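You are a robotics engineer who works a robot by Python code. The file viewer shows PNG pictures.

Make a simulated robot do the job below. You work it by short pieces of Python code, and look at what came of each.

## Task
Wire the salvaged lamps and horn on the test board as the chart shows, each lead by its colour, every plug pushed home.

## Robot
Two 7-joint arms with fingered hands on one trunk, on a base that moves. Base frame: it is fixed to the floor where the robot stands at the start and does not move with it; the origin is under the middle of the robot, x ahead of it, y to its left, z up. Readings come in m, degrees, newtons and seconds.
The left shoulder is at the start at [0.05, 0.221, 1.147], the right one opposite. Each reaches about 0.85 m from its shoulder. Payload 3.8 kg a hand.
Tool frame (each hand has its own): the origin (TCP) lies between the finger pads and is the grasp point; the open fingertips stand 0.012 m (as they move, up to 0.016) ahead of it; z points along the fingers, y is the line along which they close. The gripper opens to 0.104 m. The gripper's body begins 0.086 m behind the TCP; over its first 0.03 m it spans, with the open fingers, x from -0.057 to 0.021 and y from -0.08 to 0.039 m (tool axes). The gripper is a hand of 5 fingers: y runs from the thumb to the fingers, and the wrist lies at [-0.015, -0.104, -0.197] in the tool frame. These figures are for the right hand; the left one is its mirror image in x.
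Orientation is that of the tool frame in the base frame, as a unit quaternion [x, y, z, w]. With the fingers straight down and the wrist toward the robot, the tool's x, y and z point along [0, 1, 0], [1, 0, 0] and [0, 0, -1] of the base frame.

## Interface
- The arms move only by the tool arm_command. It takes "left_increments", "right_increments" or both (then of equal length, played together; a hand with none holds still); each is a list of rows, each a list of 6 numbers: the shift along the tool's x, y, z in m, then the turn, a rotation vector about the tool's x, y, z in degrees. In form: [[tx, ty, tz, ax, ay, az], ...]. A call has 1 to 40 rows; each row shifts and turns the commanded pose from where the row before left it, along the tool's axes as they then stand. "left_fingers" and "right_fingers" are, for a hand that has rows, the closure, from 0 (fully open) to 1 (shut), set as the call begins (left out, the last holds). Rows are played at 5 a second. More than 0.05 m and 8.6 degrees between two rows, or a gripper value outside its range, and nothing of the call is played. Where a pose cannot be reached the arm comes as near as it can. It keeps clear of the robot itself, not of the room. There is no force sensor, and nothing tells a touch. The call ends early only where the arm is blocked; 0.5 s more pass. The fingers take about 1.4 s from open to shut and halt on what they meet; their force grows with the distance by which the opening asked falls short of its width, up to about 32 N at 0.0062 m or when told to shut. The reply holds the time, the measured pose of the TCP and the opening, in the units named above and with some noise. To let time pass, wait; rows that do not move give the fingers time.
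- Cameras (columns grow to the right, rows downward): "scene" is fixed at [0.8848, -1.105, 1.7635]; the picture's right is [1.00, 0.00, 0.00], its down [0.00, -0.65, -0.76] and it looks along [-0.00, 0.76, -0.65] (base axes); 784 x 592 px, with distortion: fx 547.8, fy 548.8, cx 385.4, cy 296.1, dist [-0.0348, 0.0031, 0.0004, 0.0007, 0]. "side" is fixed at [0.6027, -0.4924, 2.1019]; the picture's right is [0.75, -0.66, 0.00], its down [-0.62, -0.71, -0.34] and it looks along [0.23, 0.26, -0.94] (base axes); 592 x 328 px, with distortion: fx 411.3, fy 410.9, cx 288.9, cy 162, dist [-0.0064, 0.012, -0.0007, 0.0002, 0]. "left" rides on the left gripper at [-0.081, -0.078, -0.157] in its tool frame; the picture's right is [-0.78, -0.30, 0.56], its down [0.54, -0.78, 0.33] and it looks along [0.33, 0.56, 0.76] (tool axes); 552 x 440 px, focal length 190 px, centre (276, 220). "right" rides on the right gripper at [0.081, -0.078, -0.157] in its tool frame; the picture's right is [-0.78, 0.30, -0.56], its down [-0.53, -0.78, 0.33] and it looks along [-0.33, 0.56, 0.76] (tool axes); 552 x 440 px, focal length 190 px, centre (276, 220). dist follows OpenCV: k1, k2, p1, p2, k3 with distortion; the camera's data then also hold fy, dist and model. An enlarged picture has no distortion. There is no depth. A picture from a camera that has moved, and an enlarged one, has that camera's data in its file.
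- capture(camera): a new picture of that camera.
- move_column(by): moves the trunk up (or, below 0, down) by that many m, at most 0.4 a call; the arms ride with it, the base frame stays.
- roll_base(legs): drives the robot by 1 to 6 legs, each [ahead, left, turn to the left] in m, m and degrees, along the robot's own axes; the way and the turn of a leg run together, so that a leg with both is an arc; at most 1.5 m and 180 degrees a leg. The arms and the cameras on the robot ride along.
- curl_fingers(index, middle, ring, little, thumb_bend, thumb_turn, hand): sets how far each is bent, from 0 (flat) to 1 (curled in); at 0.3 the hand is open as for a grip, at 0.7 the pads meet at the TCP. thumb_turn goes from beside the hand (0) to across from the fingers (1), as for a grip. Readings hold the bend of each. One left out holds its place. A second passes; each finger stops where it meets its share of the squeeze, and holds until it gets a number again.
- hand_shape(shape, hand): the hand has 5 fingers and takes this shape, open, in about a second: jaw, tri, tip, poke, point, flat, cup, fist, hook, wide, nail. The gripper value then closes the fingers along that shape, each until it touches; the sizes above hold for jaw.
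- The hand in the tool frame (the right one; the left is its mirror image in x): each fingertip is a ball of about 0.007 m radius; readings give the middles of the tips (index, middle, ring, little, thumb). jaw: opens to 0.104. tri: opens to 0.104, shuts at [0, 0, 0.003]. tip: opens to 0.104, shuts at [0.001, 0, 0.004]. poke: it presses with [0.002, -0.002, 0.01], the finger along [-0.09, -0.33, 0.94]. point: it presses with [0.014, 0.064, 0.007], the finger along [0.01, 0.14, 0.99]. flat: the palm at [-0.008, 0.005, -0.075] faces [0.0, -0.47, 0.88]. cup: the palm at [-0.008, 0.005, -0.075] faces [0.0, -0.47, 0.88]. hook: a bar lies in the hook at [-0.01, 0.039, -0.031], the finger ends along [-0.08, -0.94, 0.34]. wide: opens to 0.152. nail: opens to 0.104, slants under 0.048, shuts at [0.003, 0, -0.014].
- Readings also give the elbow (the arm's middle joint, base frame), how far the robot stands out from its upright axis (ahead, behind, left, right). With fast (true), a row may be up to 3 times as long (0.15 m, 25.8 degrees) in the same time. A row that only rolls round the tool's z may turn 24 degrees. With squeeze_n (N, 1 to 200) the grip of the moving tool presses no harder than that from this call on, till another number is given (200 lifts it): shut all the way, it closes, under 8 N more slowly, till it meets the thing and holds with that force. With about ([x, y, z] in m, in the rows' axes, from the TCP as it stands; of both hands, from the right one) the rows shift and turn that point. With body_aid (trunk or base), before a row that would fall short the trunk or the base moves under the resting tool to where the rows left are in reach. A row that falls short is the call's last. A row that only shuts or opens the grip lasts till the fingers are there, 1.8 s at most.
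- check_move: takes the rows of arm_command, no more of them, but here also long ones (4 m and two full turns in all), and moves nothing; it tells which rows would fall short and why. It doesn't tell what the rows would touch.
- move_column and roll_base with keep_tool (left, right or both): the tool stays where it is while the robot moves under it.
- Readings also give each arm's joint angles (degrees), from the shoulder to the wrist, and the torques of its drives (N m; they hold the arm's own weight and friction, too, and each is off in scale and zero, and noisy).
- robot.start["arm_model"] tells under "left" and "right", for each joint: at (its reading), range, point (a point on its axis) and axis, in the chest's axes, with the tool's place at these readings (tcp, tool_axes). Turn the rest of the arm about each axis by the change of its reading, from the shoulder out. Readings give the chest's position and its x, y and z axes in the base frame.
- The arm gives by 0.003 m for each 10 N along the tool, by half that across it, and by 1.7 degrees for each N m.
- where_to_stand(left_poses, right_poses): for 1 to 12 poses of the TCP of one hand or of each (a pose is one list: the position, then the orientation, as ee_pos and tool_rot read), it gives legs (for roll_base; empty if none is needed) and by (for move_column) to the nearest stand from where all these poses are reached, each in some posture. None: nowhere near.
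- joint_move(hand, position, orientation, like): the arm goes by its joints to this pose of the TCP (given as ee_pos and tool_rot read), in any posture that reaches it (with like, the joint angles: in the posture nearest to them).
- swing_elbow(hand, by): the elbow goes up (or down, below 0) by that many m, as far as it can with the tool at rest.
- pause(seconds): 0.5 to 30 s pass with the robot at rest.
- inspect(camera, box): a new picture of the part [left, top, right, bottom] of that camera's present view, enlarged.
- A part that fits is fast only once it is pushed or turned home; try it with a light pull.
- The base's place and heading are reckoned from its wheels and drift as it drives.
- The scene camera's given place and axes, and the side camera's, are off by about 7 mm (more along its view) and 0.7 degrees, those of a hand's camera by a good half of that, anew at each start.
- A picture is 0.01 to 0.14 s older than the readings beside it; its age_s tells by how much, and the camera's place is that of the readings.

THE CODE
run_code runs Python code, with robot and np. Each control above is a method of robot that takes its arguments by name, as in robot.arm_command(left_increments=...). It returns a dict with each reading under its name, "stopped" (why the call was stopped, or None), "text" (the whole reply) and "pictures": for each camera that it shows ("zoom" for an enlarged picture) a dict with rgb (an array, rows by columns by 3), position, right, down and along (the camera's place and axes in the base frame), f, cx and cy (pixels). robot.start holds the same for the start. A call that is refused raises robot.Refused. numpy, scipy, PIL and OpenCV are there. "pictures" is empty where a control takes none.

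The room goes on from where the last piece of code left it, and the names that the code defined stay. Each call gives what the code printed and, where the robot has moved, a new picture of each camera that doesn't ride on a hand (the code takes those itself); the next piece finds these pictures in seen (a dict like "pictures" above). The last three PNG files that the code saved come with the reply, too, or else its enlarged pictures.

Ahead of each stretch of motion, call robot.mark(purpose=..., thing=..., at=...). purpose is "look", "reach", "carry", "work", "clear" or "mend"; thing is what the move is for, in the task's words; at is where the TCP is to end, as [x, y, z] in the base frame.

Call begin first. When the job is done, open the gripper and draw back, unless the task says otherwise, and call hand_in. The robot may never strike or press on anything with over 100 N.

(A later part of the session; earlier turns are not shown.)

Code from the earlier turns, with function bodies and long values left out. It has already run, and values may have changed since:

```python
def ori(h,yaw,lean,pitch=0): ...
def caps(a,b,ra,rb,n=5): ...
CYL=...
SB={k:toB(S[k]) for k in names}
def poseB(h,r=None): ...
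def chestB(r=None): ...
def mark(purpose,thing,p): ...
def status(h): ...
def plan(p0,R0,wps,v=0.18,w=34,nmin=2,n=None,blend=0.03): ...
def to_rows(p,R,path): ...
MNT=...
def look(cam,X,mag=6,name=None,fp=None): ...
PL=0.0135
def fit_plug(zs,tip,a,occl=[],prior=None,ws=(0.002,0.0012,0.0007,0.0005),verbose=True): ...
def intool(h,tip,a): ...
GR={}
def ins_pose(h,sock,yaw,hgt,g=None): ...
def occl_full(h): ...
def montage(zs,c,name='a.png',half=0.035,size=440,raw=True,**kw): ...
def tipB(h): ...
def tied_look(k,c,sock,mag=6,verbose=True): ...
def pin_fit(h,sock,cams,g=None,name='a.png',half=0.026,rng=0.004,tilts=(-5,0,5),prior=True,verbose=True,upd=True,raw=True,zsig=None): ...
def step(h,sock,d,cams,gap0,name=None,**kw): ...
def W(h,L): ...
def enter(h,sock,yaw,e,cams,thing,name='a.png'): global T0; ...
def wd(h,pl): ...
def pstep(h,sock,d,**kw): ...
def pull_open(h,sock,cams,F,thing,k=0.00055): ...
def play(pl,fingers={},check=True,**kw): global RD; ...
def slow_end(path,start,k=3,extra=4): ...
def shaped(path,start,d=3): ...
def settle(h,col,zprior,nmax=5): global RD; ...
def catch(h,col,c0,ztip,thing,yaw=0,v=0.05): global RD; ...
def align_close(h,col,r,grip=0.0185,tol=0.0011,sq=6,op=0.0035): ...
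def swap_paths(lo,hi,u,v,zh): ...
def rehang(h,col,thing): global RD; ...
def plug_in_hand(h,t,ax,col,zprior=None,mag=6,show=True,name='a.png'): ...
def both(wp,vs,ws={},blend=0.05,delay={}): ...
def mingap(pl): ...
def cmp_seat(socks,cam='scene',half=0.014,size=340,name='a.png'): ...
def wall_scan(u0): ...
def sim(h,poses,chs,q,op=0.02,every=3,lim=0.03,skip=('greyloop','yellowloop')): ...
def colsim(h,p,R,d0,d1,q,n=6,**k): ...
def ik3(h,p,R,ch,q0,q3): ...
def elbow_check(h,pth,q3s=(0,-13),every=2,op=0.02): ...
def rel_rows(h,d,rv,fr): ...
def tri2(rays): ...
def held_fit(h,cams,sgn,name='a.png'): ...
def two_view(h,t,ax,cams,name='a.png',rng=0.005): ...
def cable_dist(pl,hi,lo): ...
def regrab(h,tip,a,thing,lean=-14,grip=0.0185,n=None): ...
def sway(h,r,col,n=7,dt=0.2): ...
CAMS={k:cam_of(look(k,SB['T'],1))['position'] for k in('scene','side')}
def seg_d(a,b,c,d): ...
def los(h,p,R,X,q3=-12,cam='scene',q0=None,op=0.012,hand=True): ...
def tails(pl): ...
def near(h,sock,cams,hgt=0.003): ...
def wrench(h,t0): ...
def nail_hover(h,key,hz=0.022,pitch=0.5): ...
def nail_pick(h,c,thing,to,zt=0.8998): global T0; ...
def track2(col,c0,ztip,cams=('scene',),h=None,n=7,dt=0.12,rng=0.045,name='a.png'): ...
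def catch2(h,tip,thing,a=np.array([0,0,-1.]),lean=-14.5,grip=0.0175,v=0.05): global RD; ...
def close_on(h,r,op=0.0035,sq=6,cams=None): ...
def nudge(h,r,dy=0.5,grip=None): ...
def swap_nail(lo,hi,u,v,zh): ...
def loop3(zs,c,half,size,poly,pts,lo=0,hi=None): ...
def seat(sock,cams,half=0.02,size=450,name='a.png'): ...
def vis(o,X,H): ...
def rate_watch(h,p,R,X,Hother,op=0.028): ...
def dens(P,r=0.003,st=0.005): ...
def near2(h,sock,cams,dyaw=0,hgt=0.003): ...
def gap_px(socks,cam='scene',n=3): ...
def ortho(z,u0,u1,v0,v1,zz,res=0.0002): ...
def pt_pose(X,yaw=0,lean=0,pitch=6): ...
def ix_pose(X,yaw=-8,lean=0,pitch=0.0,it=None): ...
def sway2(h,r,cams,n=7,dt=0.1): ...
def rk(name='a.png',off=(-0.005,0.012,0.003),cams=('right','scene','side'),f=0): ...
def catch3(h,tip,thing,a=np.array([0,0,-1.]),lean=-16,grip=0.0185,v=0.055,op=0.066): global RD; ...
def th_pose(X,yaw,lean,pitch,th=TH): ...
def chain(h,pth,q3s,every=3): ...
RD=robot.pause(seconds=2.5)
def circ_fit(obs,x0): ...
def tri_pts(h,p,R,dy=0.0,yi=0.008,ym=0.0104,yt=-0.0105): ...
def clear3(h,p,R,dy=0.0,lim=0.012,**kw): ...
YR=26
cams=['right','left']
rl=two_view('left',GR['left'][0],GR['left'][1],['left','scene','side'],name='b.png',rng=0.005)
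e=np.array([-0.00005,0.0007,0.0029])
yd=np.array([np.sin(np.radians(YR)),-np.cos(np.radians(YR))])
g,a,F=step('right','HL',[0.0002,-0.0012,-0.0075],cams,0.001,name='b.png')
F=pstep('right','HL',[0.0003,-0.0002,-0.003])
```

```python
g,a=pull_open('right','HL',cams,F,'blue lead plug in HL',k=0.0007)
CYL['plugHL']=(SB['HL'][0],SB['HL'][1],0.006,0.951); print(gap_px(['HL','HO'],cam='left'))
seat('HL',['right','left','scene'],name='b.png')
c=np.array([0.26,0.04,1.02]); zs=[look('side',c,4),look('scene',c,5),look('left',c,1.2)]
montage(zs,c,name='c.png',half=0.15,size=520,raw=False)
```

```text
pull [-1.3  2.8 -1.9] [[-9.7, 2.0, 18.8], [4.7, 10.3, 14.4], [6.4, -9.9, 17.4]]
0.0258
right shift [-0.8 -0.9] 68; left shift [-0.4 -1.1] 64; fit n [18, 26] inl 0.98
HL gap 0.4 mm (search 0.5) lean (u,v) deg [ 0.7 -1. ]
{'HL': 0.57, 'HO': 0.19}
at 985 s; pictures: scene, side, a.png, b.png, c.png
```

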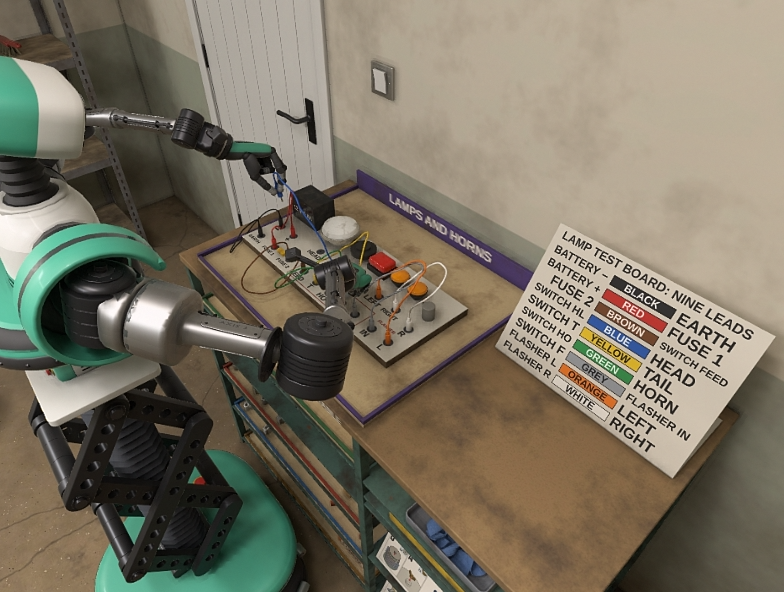

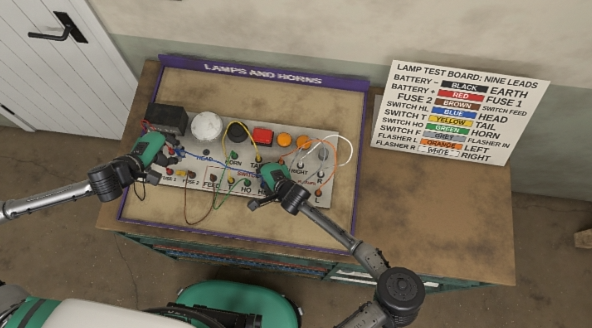

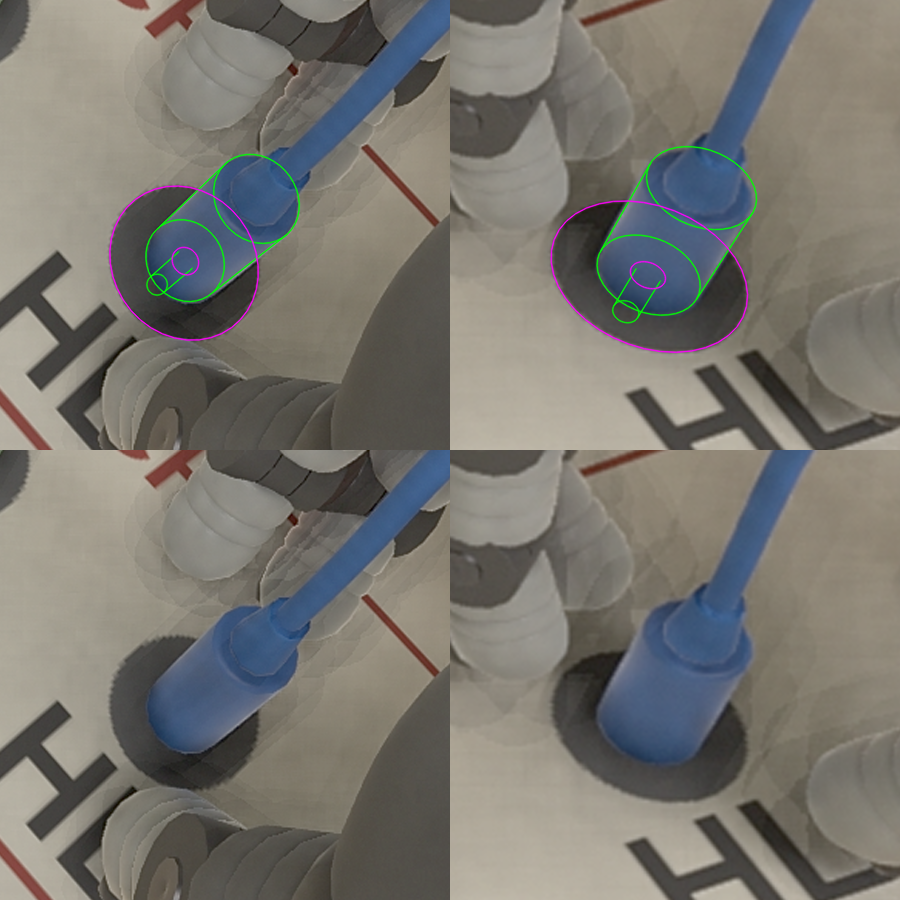

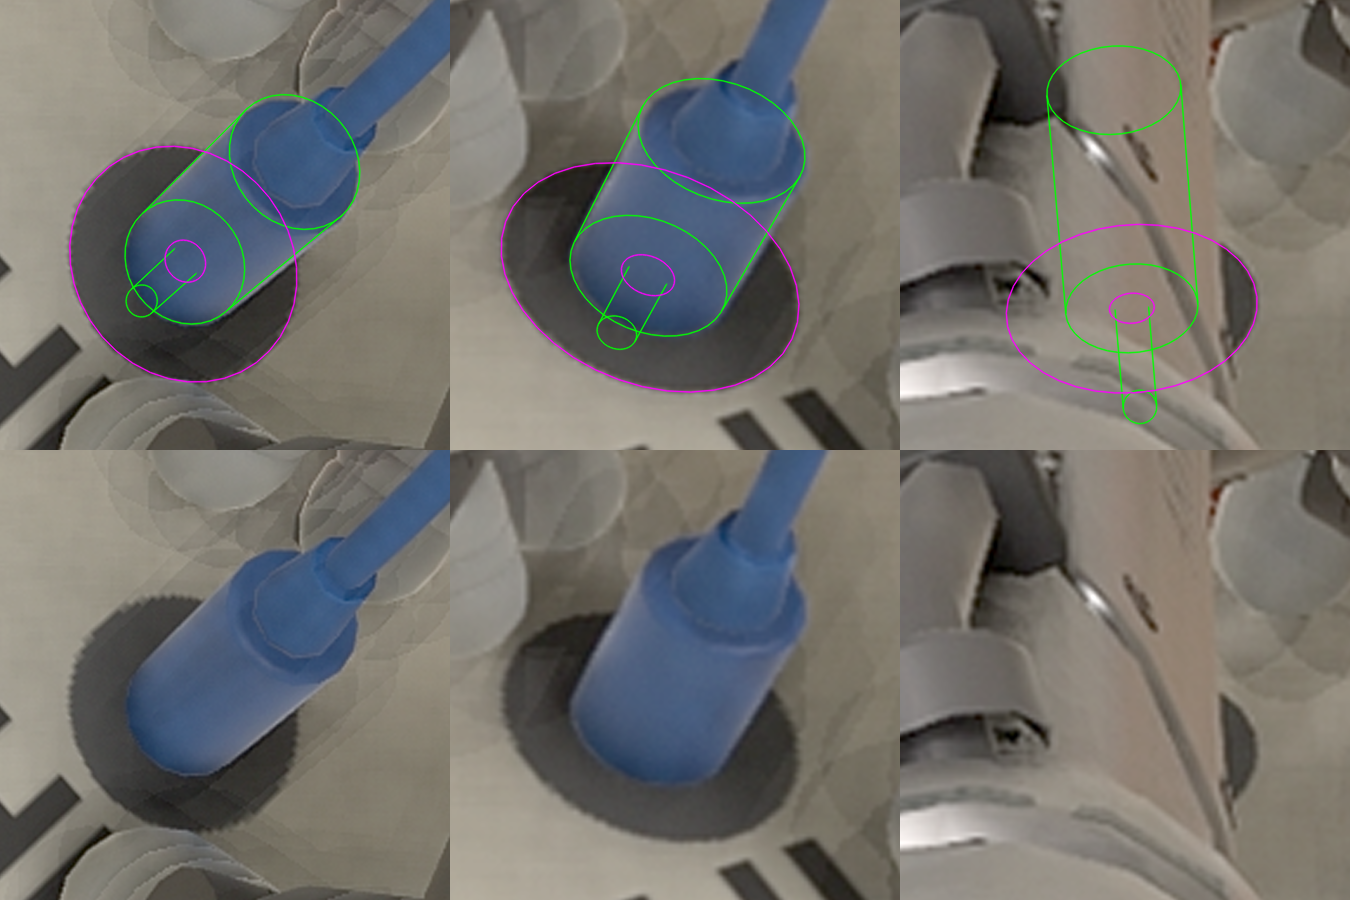

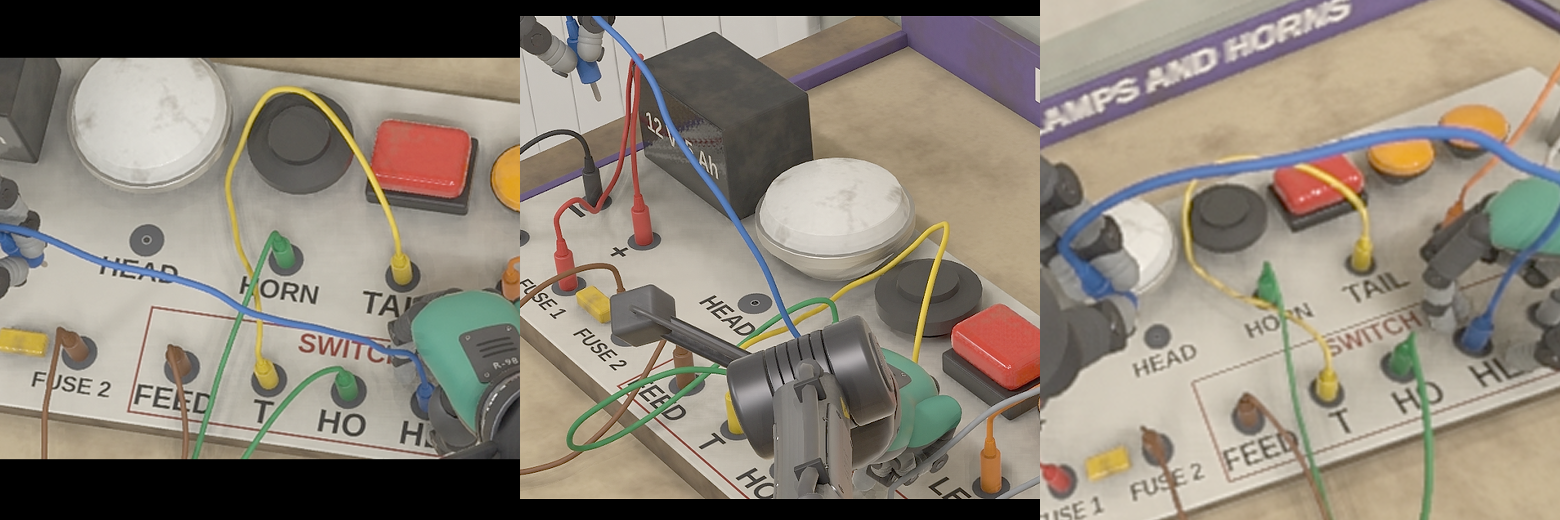

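```python
rl=two_view('left',rl[2],rl[3],['scene','side'],name=None,rng=0.003); Ft=np.array(RD['left_fingertips']); print(Ft[[0,1,4]].tolist())
rl2=two_view('left',rl[2],rl[3],['left'],name=None,rng=0.002)
GR['left']=(np.array([0.0068,-0.0020,0.0348]),np.array([0.171,-0.11,0.979])/np.linalg.norm([0.171,-0.11,0.979]))
KW=dict(yi=0.0054,ym=0.0111,yt=-0.0085); X=SB['HEAD']
for yaw in(75,85,90,95,100):
    cl=[clear3('left',*ins_pose('left','HEAD',yaw,hh),dy,**KW) for hh,dy in((0.012,0),(0.003,0),(-PL,0),(-PL,0.009))]
    p,R=ins_pose('left','HEAD',yaw,-PL); qs=[]
    for q3 in(-70,-90,-110):
        q=np.array([60,10,q3,80,20,-70,60.])
        for yy in np.linspace(0,yaw,5): q,e,P=ik3('left',*ins_pose('left','HEAD',yy,-PL),chestB(),q,q3)
        qs.append(q[[1,5,6]].round(0).tolist())
    print(yaw,wd('left',[(p,R)])[1],[(float(c[0][0]),)+c[0][1:] if c else None for c in cl],qs,round(vis(CAMS['scene'],X+[0,0,0.005],np.vstack(list(tri_pts('left',*ins_pose('left','HEAD',yaw,0.003),**KW).values())))*1e3,1))
YL=92; p,R=ins_pose('left','HEAD',YL,0.003); q,e,PL_=ik3('left',p,R,chestB(),[80,0,-90,60,45,-105,145],-90); print(q.round(0),PL_[[3,5]].round(3))
HL_=np.vstack(list(tri_pts('left',p,R,**KW).values())+[np.array(caps(PL_[3],PL_[5],.055,.045,12))]); res=[]
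OB=np.vstack([HL_]+[dens([SB[s],SB[s]+[0,0,0.06]],0.0058) for s in('FEED','T','FUSE2')])
for u in (0.30,0.33,0.36,0.39,0.42):
  for v in (-0.15,-0.12,-0.09):
    for z in (1.0,1.04,1.08):
      for yaw in (0,15,30,45):
        for lean in (-15,-5,5,15):
          for pitch in(0,12):
            p=np.array([u,v,z]); R=ori('right',yaw,lean,pitch)
            o=p+R@MNT['right'][0]; d=(R@MNT['right'][1]).T@(X-o)
            if d[2]<=0 or abs(d[0]/d[2])>1.25 or abs(d[1]/d[2])>1.0 or np.linalg.norm(d)>0.44 or vis(o,X,OB)<0.007: continue
            r_=rate_watch('right',p,R,X,HL_)
            if r_['gap']<60 or r_['vs']<10: continue
            l=[los('right',p,R,X+[0,0,dd],q3=q3,q0=RD['right_joint angles'],op=0.028)[0] for dd,q3 in ((0,-100),(0.035,-100),(0.01,-70))]
            if min(l)>15: res.append((u,v,z,yaw,lean,pitch,r_,l))
print(len(res))
for r_ in sorted(res,key=lambda r:r[6]['dist'])[:16]: print(r_)
```

```text
fit n [33, 16] inl 1.00
left tip [ 4.8 -0.7 34.8] axis [ 0.15  -0.094  0.984] tilt 10.2 at tips xy [-0.   2.3] grip from front 18.3 | board tip [ 0.1653 -0.0092  1.1025] axis [ 0.22   0.081 -0.972]
[[-0.009, 0.0047, 0.0029], [0.0073, 0.0092, 0.0037], [0.0001, -0.0091, 0.0017]]
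fit n [10] inl 1.00
left tip [ 5.8  2.2 38.5] axis [ 0.136 -0.1    0.986] tilt 9.7 at tips xy [1.  5.7] grip from front 22.0 | board tip [ 0.1655 -0.0057  1.0991] axis [ 0.235  0.075 -0.969]
75 [0.552] [(3.4, 'idx', 'head'), (1.8, 'idx', 'head'), (0.7, 'idx', 'head'), (-0.4, 'idx', 'head')] [[8.0, -108.0, 125.0], [10.0, -103.0, 135.0], [8.0, -95.0, 143.0]] 11.3
85 [0.574] [(3.6, 'idx', 'head'), (2.1, 'idx', 'head'), (2.1, 'idx', 'head'), (1.7, 'idx', 'head')] [[3.0, -111.0, 131.0], [5.0, -106.0, 140.0], [3.0, -98.0, 147.0]] 12.2
90 [0.585] [(3.8, 'idx', 'head'), (2.3, 'idx', 'head'), (2.3, 'idx', 'head'), (2.8, 'idx', 'head')] [[-0.0, -112.0, 134.0], [2.0, -107.0, 143.0], [-0.0, -100.0, 148.0]] 12.7
95 [0.596] [(4.1, 'idx', 'head'), (2.7, 'idx', 'head'), (2.7, 'idx', 'head'), (4.1, 'idx', 'head')] [[-3.0, -112.0, 137.0], [-2.0, -107.0, 144.0], [-3.0, -101.0, 149.0]] 13.3
100 [0.608] [(4.5, 'idx', 'head'), (3.1, 'idx', 'head'), (3.1, 'idx', 'head'), (5.4, 'idx', 'head')] [[-7.0, -111.0, 140.0], [-6.0, -107.0, 145.0], [-7.0, -102.0, 149.0]] 13.8
[  75.    2.  -90.   51.   44. -109.  143.] [[ 0.063 -0.188  1.199]
 [ 0.293  0.038  1.132]]
92
(0.36, -0.09, 1.0, 0, 15, 12, {'px': array([-126., -136.]), 'dist': np.float64(0.346), 'az': -74, 'el': 35, 'vo': 21, 'vs': 53, 'gap': 64}, [22, 35, 26])
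(0.33, -0.12, 1.0, 0, 15, 12, {'px': array([ -95., -121.]), 'dist': np.float64(0.365), 'az': -81, 'el': 33, 'vo': 21, 'vs': 53, 'gap': 67}, [37, 53, 60])
(0.36, -0.12, 1.0, 0, 15, 12, {'px': array([-113., -141.]), 'dist': np.float64(0.37), 'az': -76, 'el': 32, 'vo': 22, 'vs': 53, 'gap': 85}, [49, 61, 52])
(0.33, -0.09, 1.0, 0, -5, 12, {'px': array([-90., -70.]), 'dist': np.float64(0.375), 'az': -71, 'el': 38, 'vo': 20, 'vs': 53, 'gap': 64}, [24, 36, 28])
(0.3, -0.12, 1.0, 0, 5, 12, {'px': array([-73., -84.]), 'dist': np.float64(0.377), 'az': -82, 'el': 35, 'vo': 20, 'vs': 53, 'gap': 61}, [36, 53, 65])
(0.36, -0.12, 1.0, 0, 5, 0, {'px': array([ -91., -137.]), 'dist': np.float64(0.378), 'az': -70, 'el': 38, 'vo': 20, 'vs': 53, 'gap': 75}, [34, 48, 37])
(0.42, -0.09, 1.0, 0, 5, 0, {'px': array([-147., -168.]), 'dist': np.float64(0.378), 'az': -57, 'el': 38, 'vo': 19, 'vs': 53, 'gap': 97}, [16, 29, 22])
(0.33, -0.12, 1.0, 15, 15, 0, {'px': array([ -36., -118.]), 'dist': np.float64(0.381), 'az': -77, 'el': 35, 'vo': 21, 'vs': 53, 'gap': 66}, [24, 39, 42])
(0.33, -0.12, 1.0, 0, 5, 12, {'px': array([-89., -97.]), 'dist': np.float64(0.382), 'az': -77, 'el': 34, 'vo': 21, 'vs': 53, 'gap': 77}, [55, 64, 57])
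(0.36, -0.15, 1.0, 0, 15, 0, {'px': array([ -80., -172.]), 'dist': np.float64(0.384), 'az': -76, 'el': 34, 'vo': 21, 'vs': 53, 'gap': 80}, [31, 46, 65])
(0.33, -0.12, 1.0, 0, -5, 0, {'px': array([ -70., -101.]), 'dist': np.float64(0.386), 'az': -70, 'el': 40, 'vo': 19, 'vs': 53, 'gap': 74}, [38, 49, 41])
(0.3, -0.15, 1.0, 0, 15, 12, {'px': array([ -71., -109.]), 'dist': np.float64(0.387), 'az': -87, 'el': 31, 'vo': 21, 'vs': 53, 'gap': 70}, [29, 46, 94])
(0.3, -0.12, 1.0, 15, 15, 12, {'px': array([-47., -81.]), 'dist': np.float64(0.388), 'az': -82, 'el': 31, 'vo': 22, 'vs': 53, 'gap': 61}, [43, 59, 66])
(0.36, -0.12, 1.0, 15, 15, 0, {'px': array([ -46., -136.]), 'dist': np.float64(0.388), 'az': -72, 'el': 34, 'vo': 22, 'vs': 53, 'gap': 82}, [31, 46, 35])
(0.36, -0.12, 1.0, 0, 5, 12, {'px': array([-106., -112.]), 'dist': np.float64(0.389), 'az': -72, 'el': 34, 'vo': 22, 'vs': 53, 'gap': 94}, [47, 59, 50])
(0.33, -0.15, 1.0, 0, 15, 12, {'px': array([ -86., -126.]), 'dist': np.float64(0.39), 'az': -82, 'el': 30, 'vo': 22, 'vs': 53, 'gap': 87}, [48, 64, 87])
at 985 s; pictures: 3414_zoom.png, 3415_zoom.png, 3417_zoom.png
```

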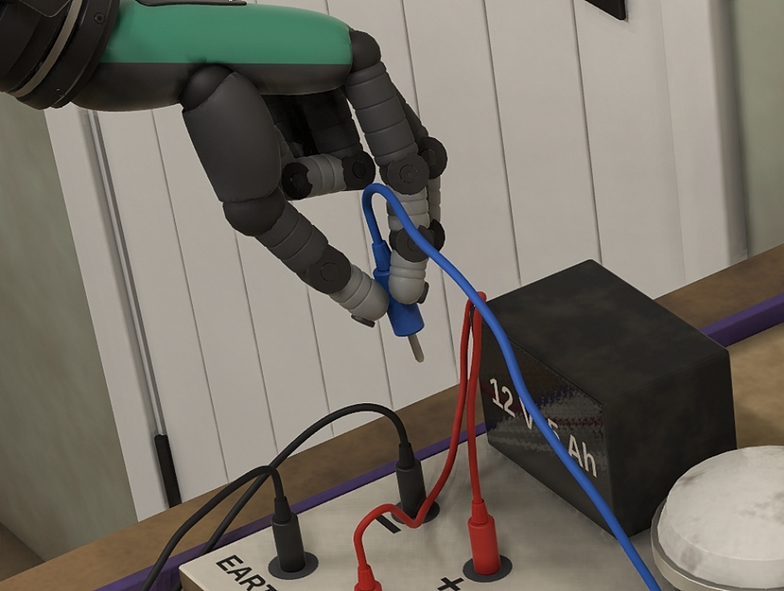

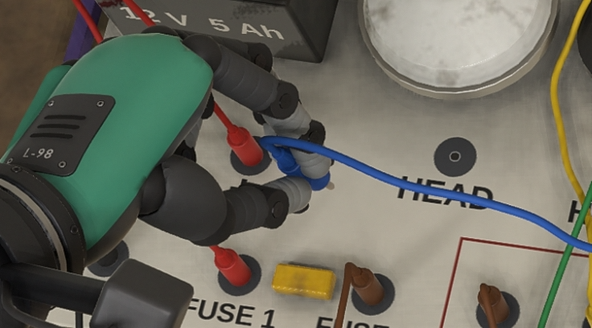

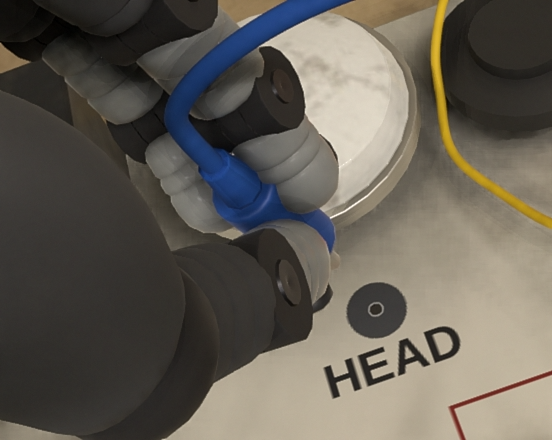

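```python
GR['left']=(np.array([0.0055,-0.0008,0.0348]),np.array([0.155,-0.10,0.983])/np.linalg.norm([0.155,-0.10,0.983]))
YL=92; tgt=ins_pose('left','HEAD',YL,0.015); tgt=(tgt[0]+[0,-0.004,0],tgt[1]); pr0,Rr0=poseB('right')
wp={'right':[(pr0+[0.006,0.002,0.04],Rr0),(np.array([0.388,0.0,1.035]),ori('right',22,-10,3)),(np.array([0.395,-0.06,1.05]),ori('right',14,0,8)),(np.array([0.375,-0.125,1.015]),ori('right',3,8,12))],
    'left':[(np.array([0.158,0.02,1.115]),ori('left',40,-16,8)),(np.array([0.16,0.058,1.055]),ori('left',80,-10,6)),(tgt[0]+[0,-0.004,0.035],tgt[1]),(tgt[0]+[0,0,0.008],tgt[1]),tgt]}
pR=plan(*poseB('right'),wp['right'],v=0.09,w=30,blend=0.025); pL=[poseB('left')]*7+slow_end(plan(*poseB('left'),wp['left'],v=0.08,w=30,blend=0.03),poseB('left'),k=3,extra=3)
n=max(len(pL),len(pR)); pl={'left':pL+[pL[-1]]*(n-len(pL)),'right':pR+[pR[-1]]*(n-len(pR))}; print(n,len(pR)); m=mingap(pl)
print([[(float(c[0]),)+c[1:] for c in clear3('left',*x,0,lim=0.015,**KW)[:1]] for x in pl['left'][-10::2]]); print([[(float(c[0]),)+c[1:] for c in clear3('right',*x,0.01,lim=0.012)[:1]] for x in pl['right'][:7]])
print(rate_watch('right',*pR[-1],X,HL_),[los('right',*pR[-1],X+[0,0,0.01],q3=q3,q0=RD['right_joint angles'],op=0.028) for q3 in(-70,-100)])
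ext=[ins_pose('left','HEAD',YL,hh) for hh in(0.003,-PL-0.008)]
c=robot.check_move(left_increments=to_rows(*poseB('left'),pl['left']+ext),right_increments=to_rows(*poseB('right'),pl['right']+[pR[-1]]*2))['text']; print(c[:300])
if m>0.04 and 'every row is in reach' in c:
    mark('carry','blue lead plug to HEAD',tgt[0])
    if play(pl):
        status('left'); status('right'); print(RD['left_fingertips'])
        cams=['left','right','scene']; tip,a,zs=pin_fit('left','HEAD',cams,rng=0.005,tilts=(-12,-8,-4,0,4,8,12))
        print(gap_px(['HL','HO','F','IN']))
        c=np.array([0.2,0.08,0.98]); zw=[look('side',c,5),look('scene',c,6),look('right',c,2)]
        montage(zw,c,name='b.png',half=0.10,size=520,raw=False)
```

```text
32 16
min gap 0.110 dist [0.29, 0.27, 0.26, 0.25, 0.25, 0.26, 0.27, 0.28, 0.28, 0.28, 0.28, 0.28, 0.29, 0.29, 0.29, 0.29]
[[], [], [], [(11.4, 'idx', 'head')], [(9.7, 'idx', 'head')]]
[[(3.7, 'idx', 'plugHL')], [(2.9, 'idx', 'plugHL')], [(6.9, 'idx', 'plugHL')], [], [], [], []]
{'px': array([-109., -118.]), 'dist': np.float64(0.405), 'az': -70, 'el': 34, 'vo': 22, 'vs': 53, 'gap': 100} [(46, 4), (46, 4)]
every row is in reach
left fingertips at the last pose, as now bent (base frame): [[0.726, 0.027, 0.925], [0.71, 0.02, 0.922], [0.704, -0.014, 0.982], [0.696, -0.024, 0.985], [0.728, 0.011, 0.923]]
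right fingertips at the last pose, as now bent (base frame): [[0.706, -0.252, 1.011], [0.717, -0.265, 
left p [0.1674 0.0755 0.9648] q [83.3, 2.7, -101.7, 54.6, 59.4, -106.6, 147.5] elb [ 0.057 -0.178  1.233] op 0.0002 tips [-0.0085, 0.0034, 0.0035] [-0.0006, -0.0104, 0.0023] stop None
right p [ 0.3733 -0.1242  1.0146] q [81.3, 51.6, -102.7, 143.8, 20.7, -92.6, 91.0] elb [ 0.696 -0.272  1.234] op 0.0258 tips [0.0081, 0.0209, 0.0026] [0.0003, -0.0225, 0.0024] stop None
[[-0.0085, 0.0034, 0.0035], [0.0083, 0.0088, 0.0041], [0.0252, -0.0073, -0.0571], [0.0366, -0.0084, -0.0625], [-0.0006, -0.0104, 0.0023]]
left [ 0.6 -0.9] 83; right [0.2 0.8] 90; fit n [5, 25, 26] inl 0.89
left tip [ 2.9  1.  36.1] axis [ 0.126 -0.074  0.989] tilt 8.4 at tips xy [-1.3  3.5] grip from front 19.4 | board tip [0.1627 0.0781 0.929 ] axis [-0.027  0.028 -0.999]
  pin - socket (mm) [-1.25 -1.65 14.34] lean (u,v) [ 1.5 -1.6]
{'HL': 0.72, 'HO': 0.17, 'F': 0.7, 'IN': 0.87}
at 992 s; pictures: scene, side, a.png, b.png
```

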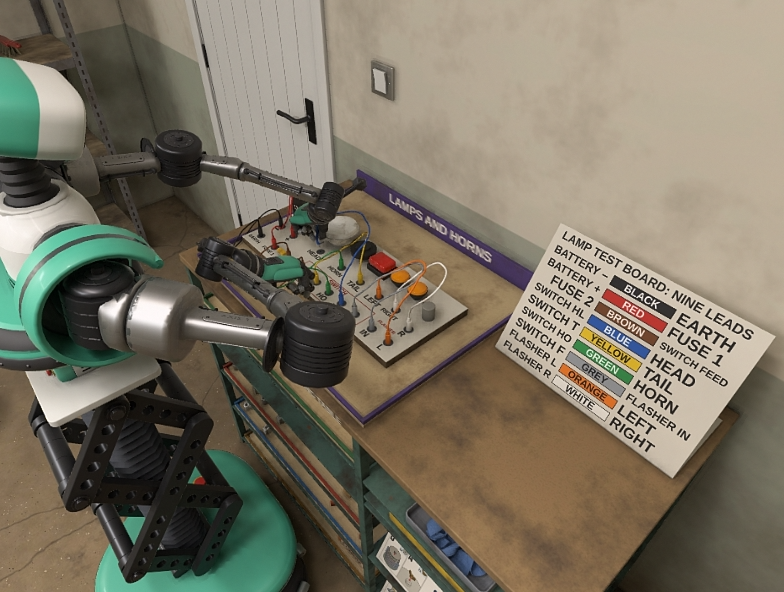

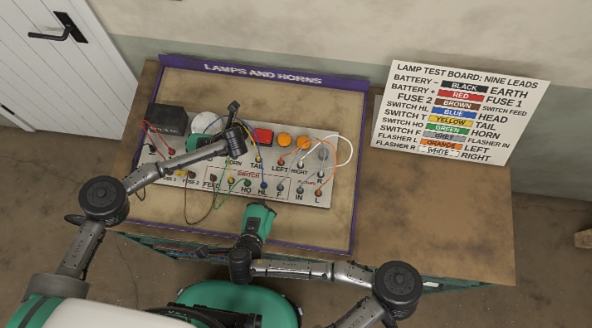

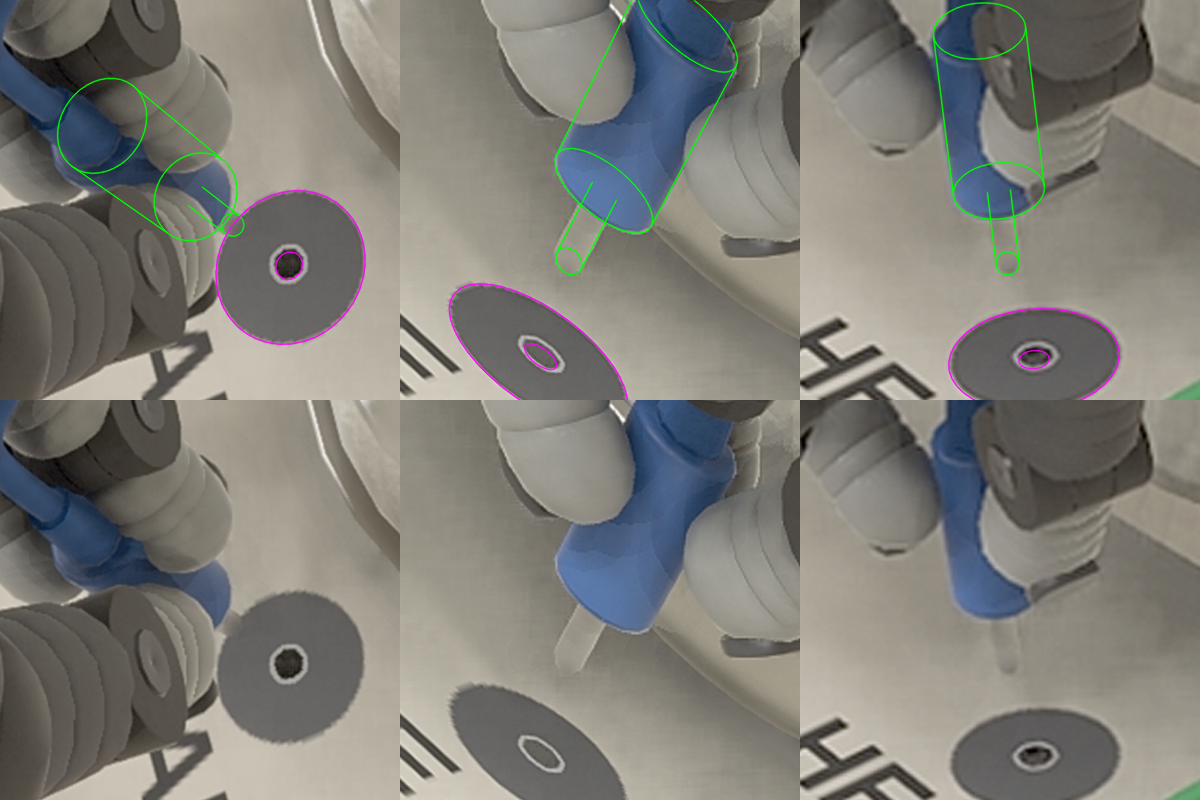

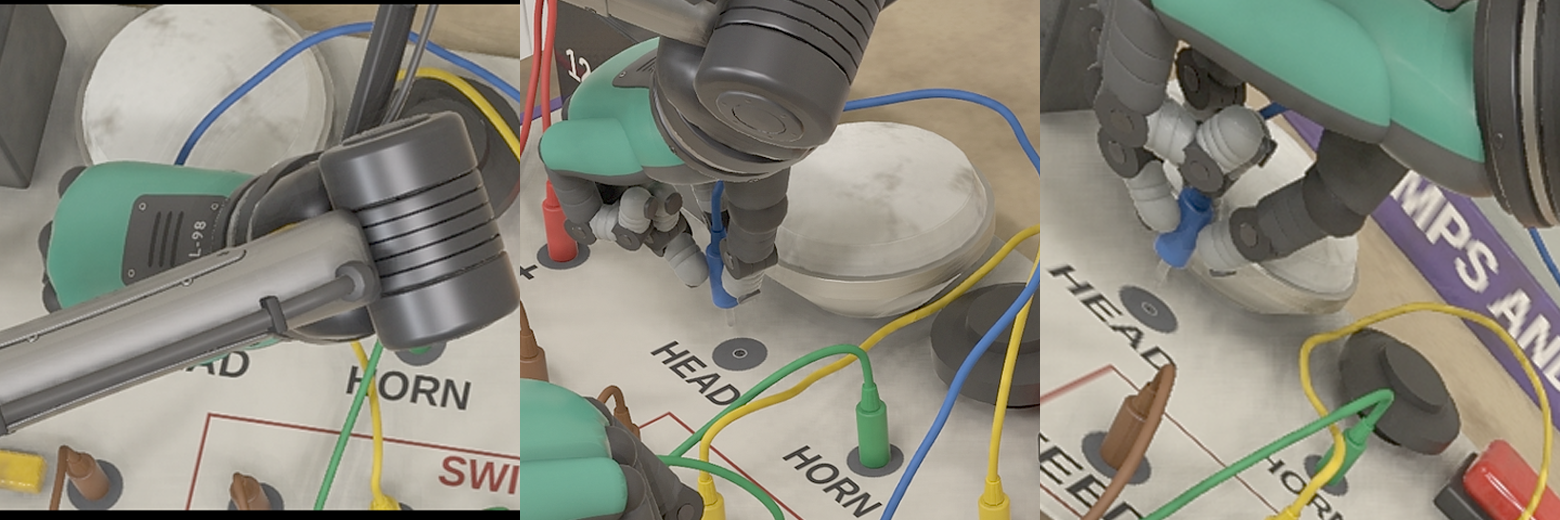

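```python
h='left'; sock='HEAD'; p,R=poseB(h); OC=[np.r_[o[:3],o[3]-0.001] for o in occl_full(h)]
tip0,a0=tipB(h); c=tip0-a0*0.02; zs=[tied_look(k,c*0.7+SB[sock]*0.3,sock,6 if k!=h else 5,True) for k in cams]
outs=[]
for dt,da in (((0,0,0),(0,0)),((0.0005,-0.0005,0.0003),(0.04,-0.04)),((0.001,-0.001,0.0007),(0.03,-0.03)),((0.0005,-0.0005,0.0003),(0.07,-0.07)),((0.0015,-0.0015,0.001),(0.02,-0.02))):
    a_=a0-np.r_[da,0]; a_/=np.linalg.norm(a_)
    t_,a_=fit_plug(zs,tip0+dt,a_,occl=OC,ws=(0.0007,0.0005,0.0005),verbose=True); print(((t_-SB[sock])*1e3).round(1),np.degrees(-a_[:2]).round(1),(R.T@(t_-a_*0.032-p)*1e3).round(1)); outs.append((t_,a_))
montage(zs,c,name='a.png',half=0.028,size=520,plugs=[outs[2]],socks=[SB[sock]])
```

```text
left [ 0.6 -0.9] 81; right [0.2 0.8] 90; fit n [6, 26, 23] inl 0.90
[-1.5 -1.8 14.4] [ 2.2 -1.3] [-1.2  3.3  4.3]
fit n [8, 19, 24] inl 0.93
[-1.2 -1.7 14.8] [ 3.1 -3.1] [-0.3  2.5  3.8]
fit n [7, 17, 24] inl 0.94
[-1.1 -1.8 14.8] [ 2.9 -2.9] [-0.3  2.6  3.8]
fit n [8, 19, 24] inl 0.95
[-1.2 -1.8 14.8] [ 3.3 -3.1] [-0.3  2.4  3.8]
fit n [4, 19, 22] inl 0.96
[-1.  -2.1 14.8] [ 2.9 -2.1] [-0.5  2.5  3.8]
at 992 s; pictures: a.png
```

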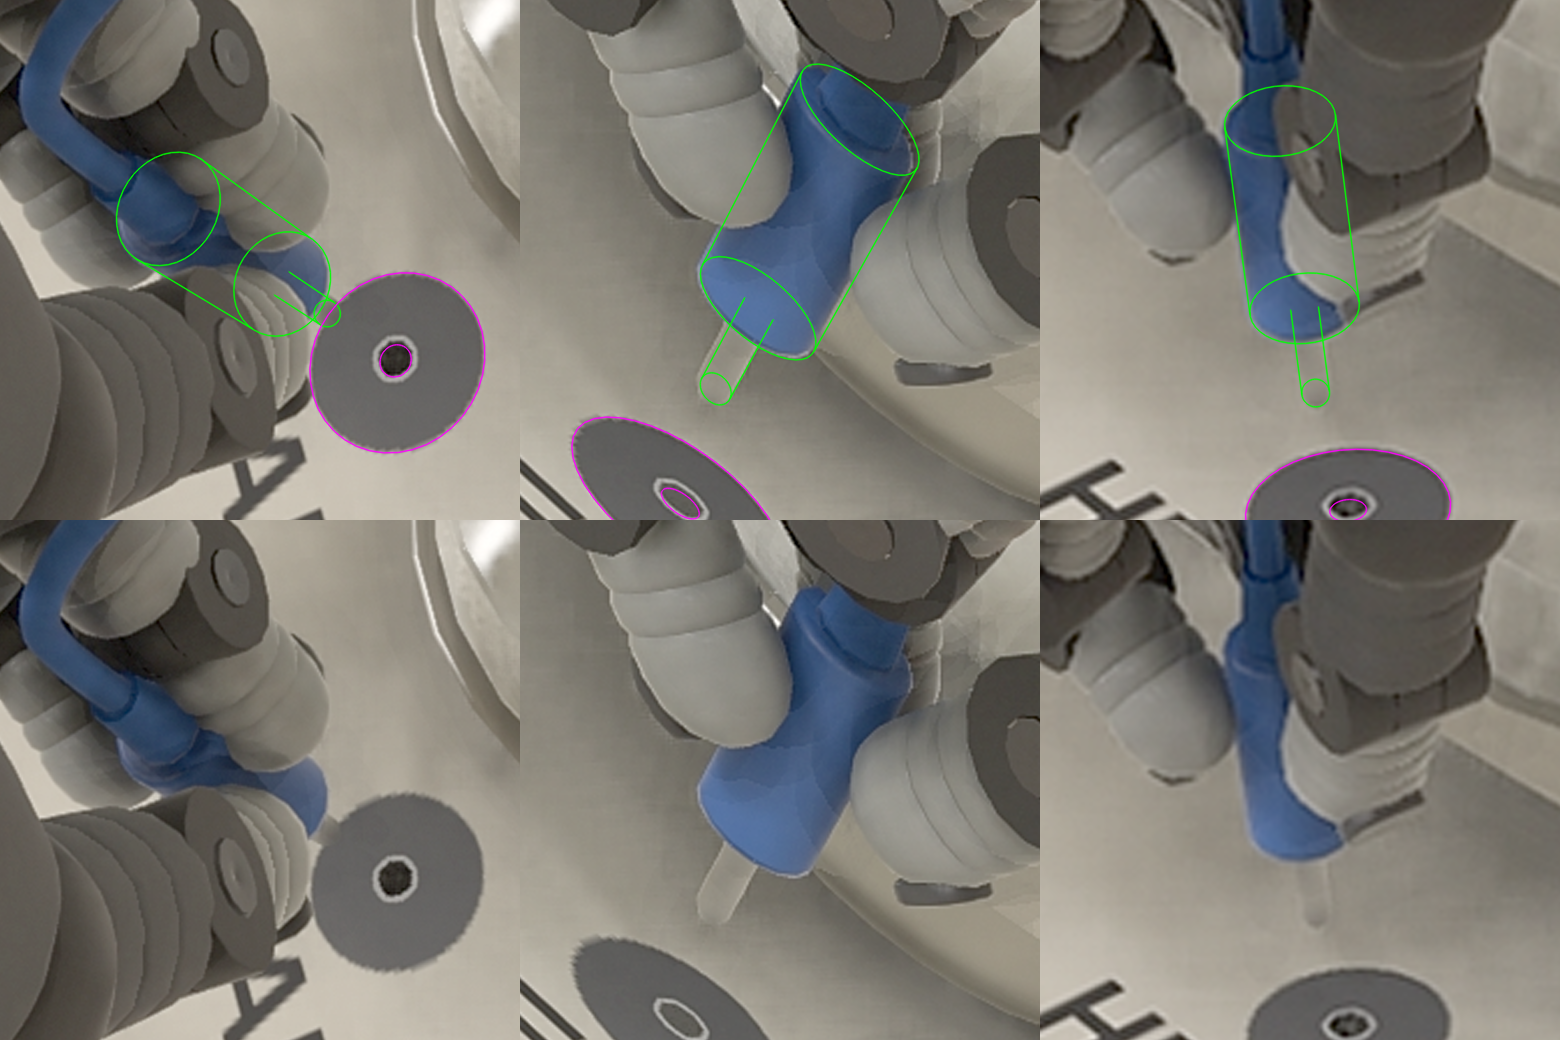

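```python
t_,a_=outs[2]; GR['left']=intool('left',t_,a_); KW=dict(yi=0.0045,ym=0.0095,yt=-0.0098)
for yaw in(92,97):
    print(yaw,wd('left',[ins_pose('left','HEAD',yaw,-PL)])[1],[[(float(c[0]),)+c[1:] for c in clear3('left',*ins_pose('left','HEAD',yaw,hh),dy,**KW)[:2]] for hh,dy in((0.003,0),(-PL,0),(-PL-0.004,0),(-PL,0.009))])
e=near2('left','HEAD',cams,dyaw=2,hgt=0.003); status('left')
c=np.array([0.164,0.092,0.945]); montage([look('left',c,3),look('scene',c,6)],c,name='b.png',half=0.045,size=560,raw=False)
```

```text
left tip [ 2.9  1.  35.6] axis [ 0.102 -0.05   0.993] tilt 6.5 at tips xy [-0.4  2.6] grip from front 18.8 | board tip [0.1629 0.078  0.9294] axis [-0.051  0.051 -0.997]
92 [0.589] [[(4.1, 'idx', 'head'), (4.1, 'idxtip', 'head')], [(4.1, 'idx', 'head'), (4.1, 'idxtip', 'head')], [(4.1, 'idx', 'head'), (4.1, 'idxtip', 'head')], [(4.6, 'idx', 'head'), (4.6, 'idxtip', 'head')]]
97 [0.599] [[(4.3, 'idx', 'head'), (4.3, 'idxtip', 'head')], [(4.3, 'idx', 'head'), (4.3, 'idxtip', 'head')], [(4.3, 'idx', 'head'), (4.3, 'idxtip', 'head')], [(5.6, 'idx', 'head'), (5.6, 'idxtip', 'head')]]
left [ 0.  -0.1] 56; right [0.2 0.7] 85; fit n [8, 20, 18] inl 0.91
  pin - socket (mm) [-0.75  0.26  2.94] lean (u,v) [ 0.2 -0.2] in tool [ 2.3  1.7 36. ]
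left p [0.167  0.0788 0.9535] q [81.8, 1.1, -100.1, 48.4, 61.0, -104.9, 144.5] elb [ 0.065 -0.183  1.225] op 0.0002 tips [-0.0085, 0.0034, 0.0035] [-0.0006, -0.0104, 0.0023] stop None
at 993 s; pictures: scene, side, a.png, b.png
```

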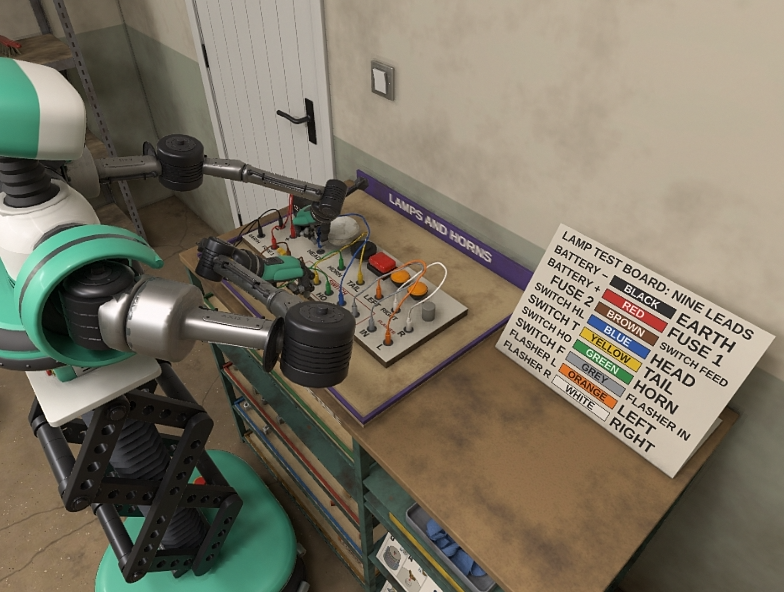

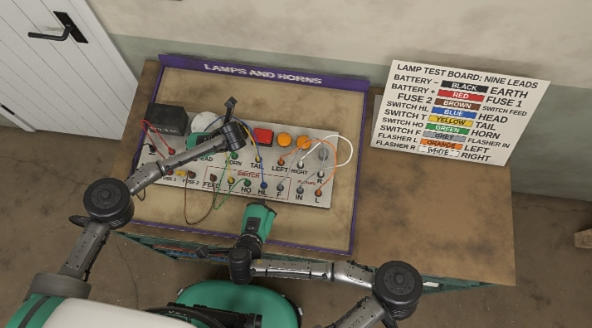

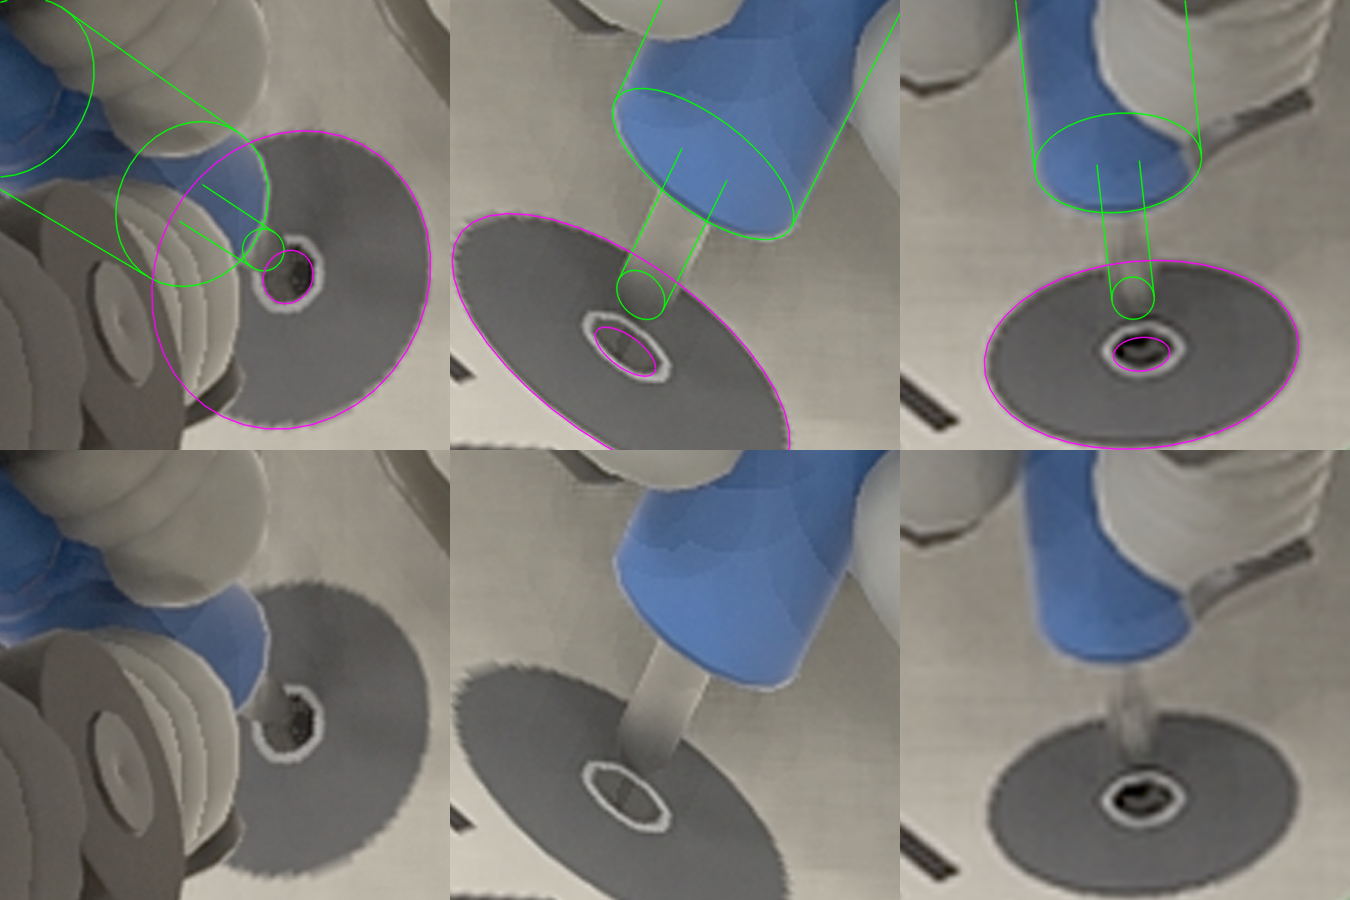

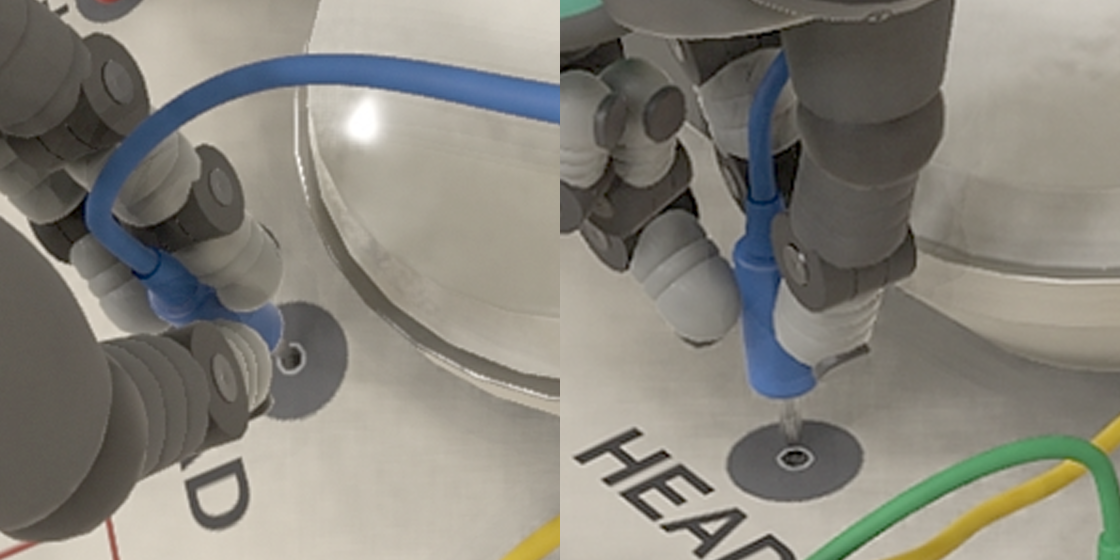

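```python
e=np.array([-0.0006,0.0002,0.0029]); YL=94; yd=np.array([np.sin(np.radians(YL)),-np.cos(np.radians(YL))])
g,a,F=enter('left','HEAD',YL,e,cams,'blue lead plug into HEAD',name='b.png'); print(RD['left_fingertips'])
if g<0.0112 and F[2]<6 and np.degrees(np.linalg.norm(a[:2]))<6:
    g,a,F=step('left','HEAD',np.r_[np.clip(a[:2]*0.012,-0.001,0.001)+yd*0.0004,-0.007],cams,0.005,name='a.png',fingers=1,squeeze_n=10); print(RD['left_fingertips'])
```

```text
F [1.3 0.  2.3] [[-1.0, 6.7, 27.4], [-5.2, -10.3, 25.3], [13.4, -0.2, 27.1]]
left shift [0.8 0.4] 41; right shift [0.1 0.7] 82; fit n [5, 16, 18] inl 0.96
HEAD gap 10.1 mm (search 10.0) lean (u,v) deg [ 0.  -0.1]
[[-0.0085, 0.0034, 0.0035], [0.0083, 0.0088, 0.0041], [0.0252, -0.0073, -0.0571], [0.0366, -0.0084, -0.0625], [-0.0006, -0.0104, 0.0023]]
moved [ 0.8  0.5 -5.6] F [-1.1 -1.   4.4] [[-0.2, 7.2, 21.9], [-4.4, -9.8, 19.7], [10.2, -0.8, 22.5]]
left shift [ 0.1 -0. ] 39; right shift [0.2 0.6] 70; fit n [6, 9, 10] inl 0.97
HEAD gap 6.2 mm (search 6.0) lean (u,v) deg [-3.4 -0.7]
[[-0.0085, 0.0034, 0.0035], [0.0083, 0.0088, 0.0041], [0.0255, -0.0061, -0.0626], [0.0358, -0.0082, -0.0682], [0.0001, -0.0063, 0.0014]]
at 995 s; pictures: scene, side, b.png, a.png
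```

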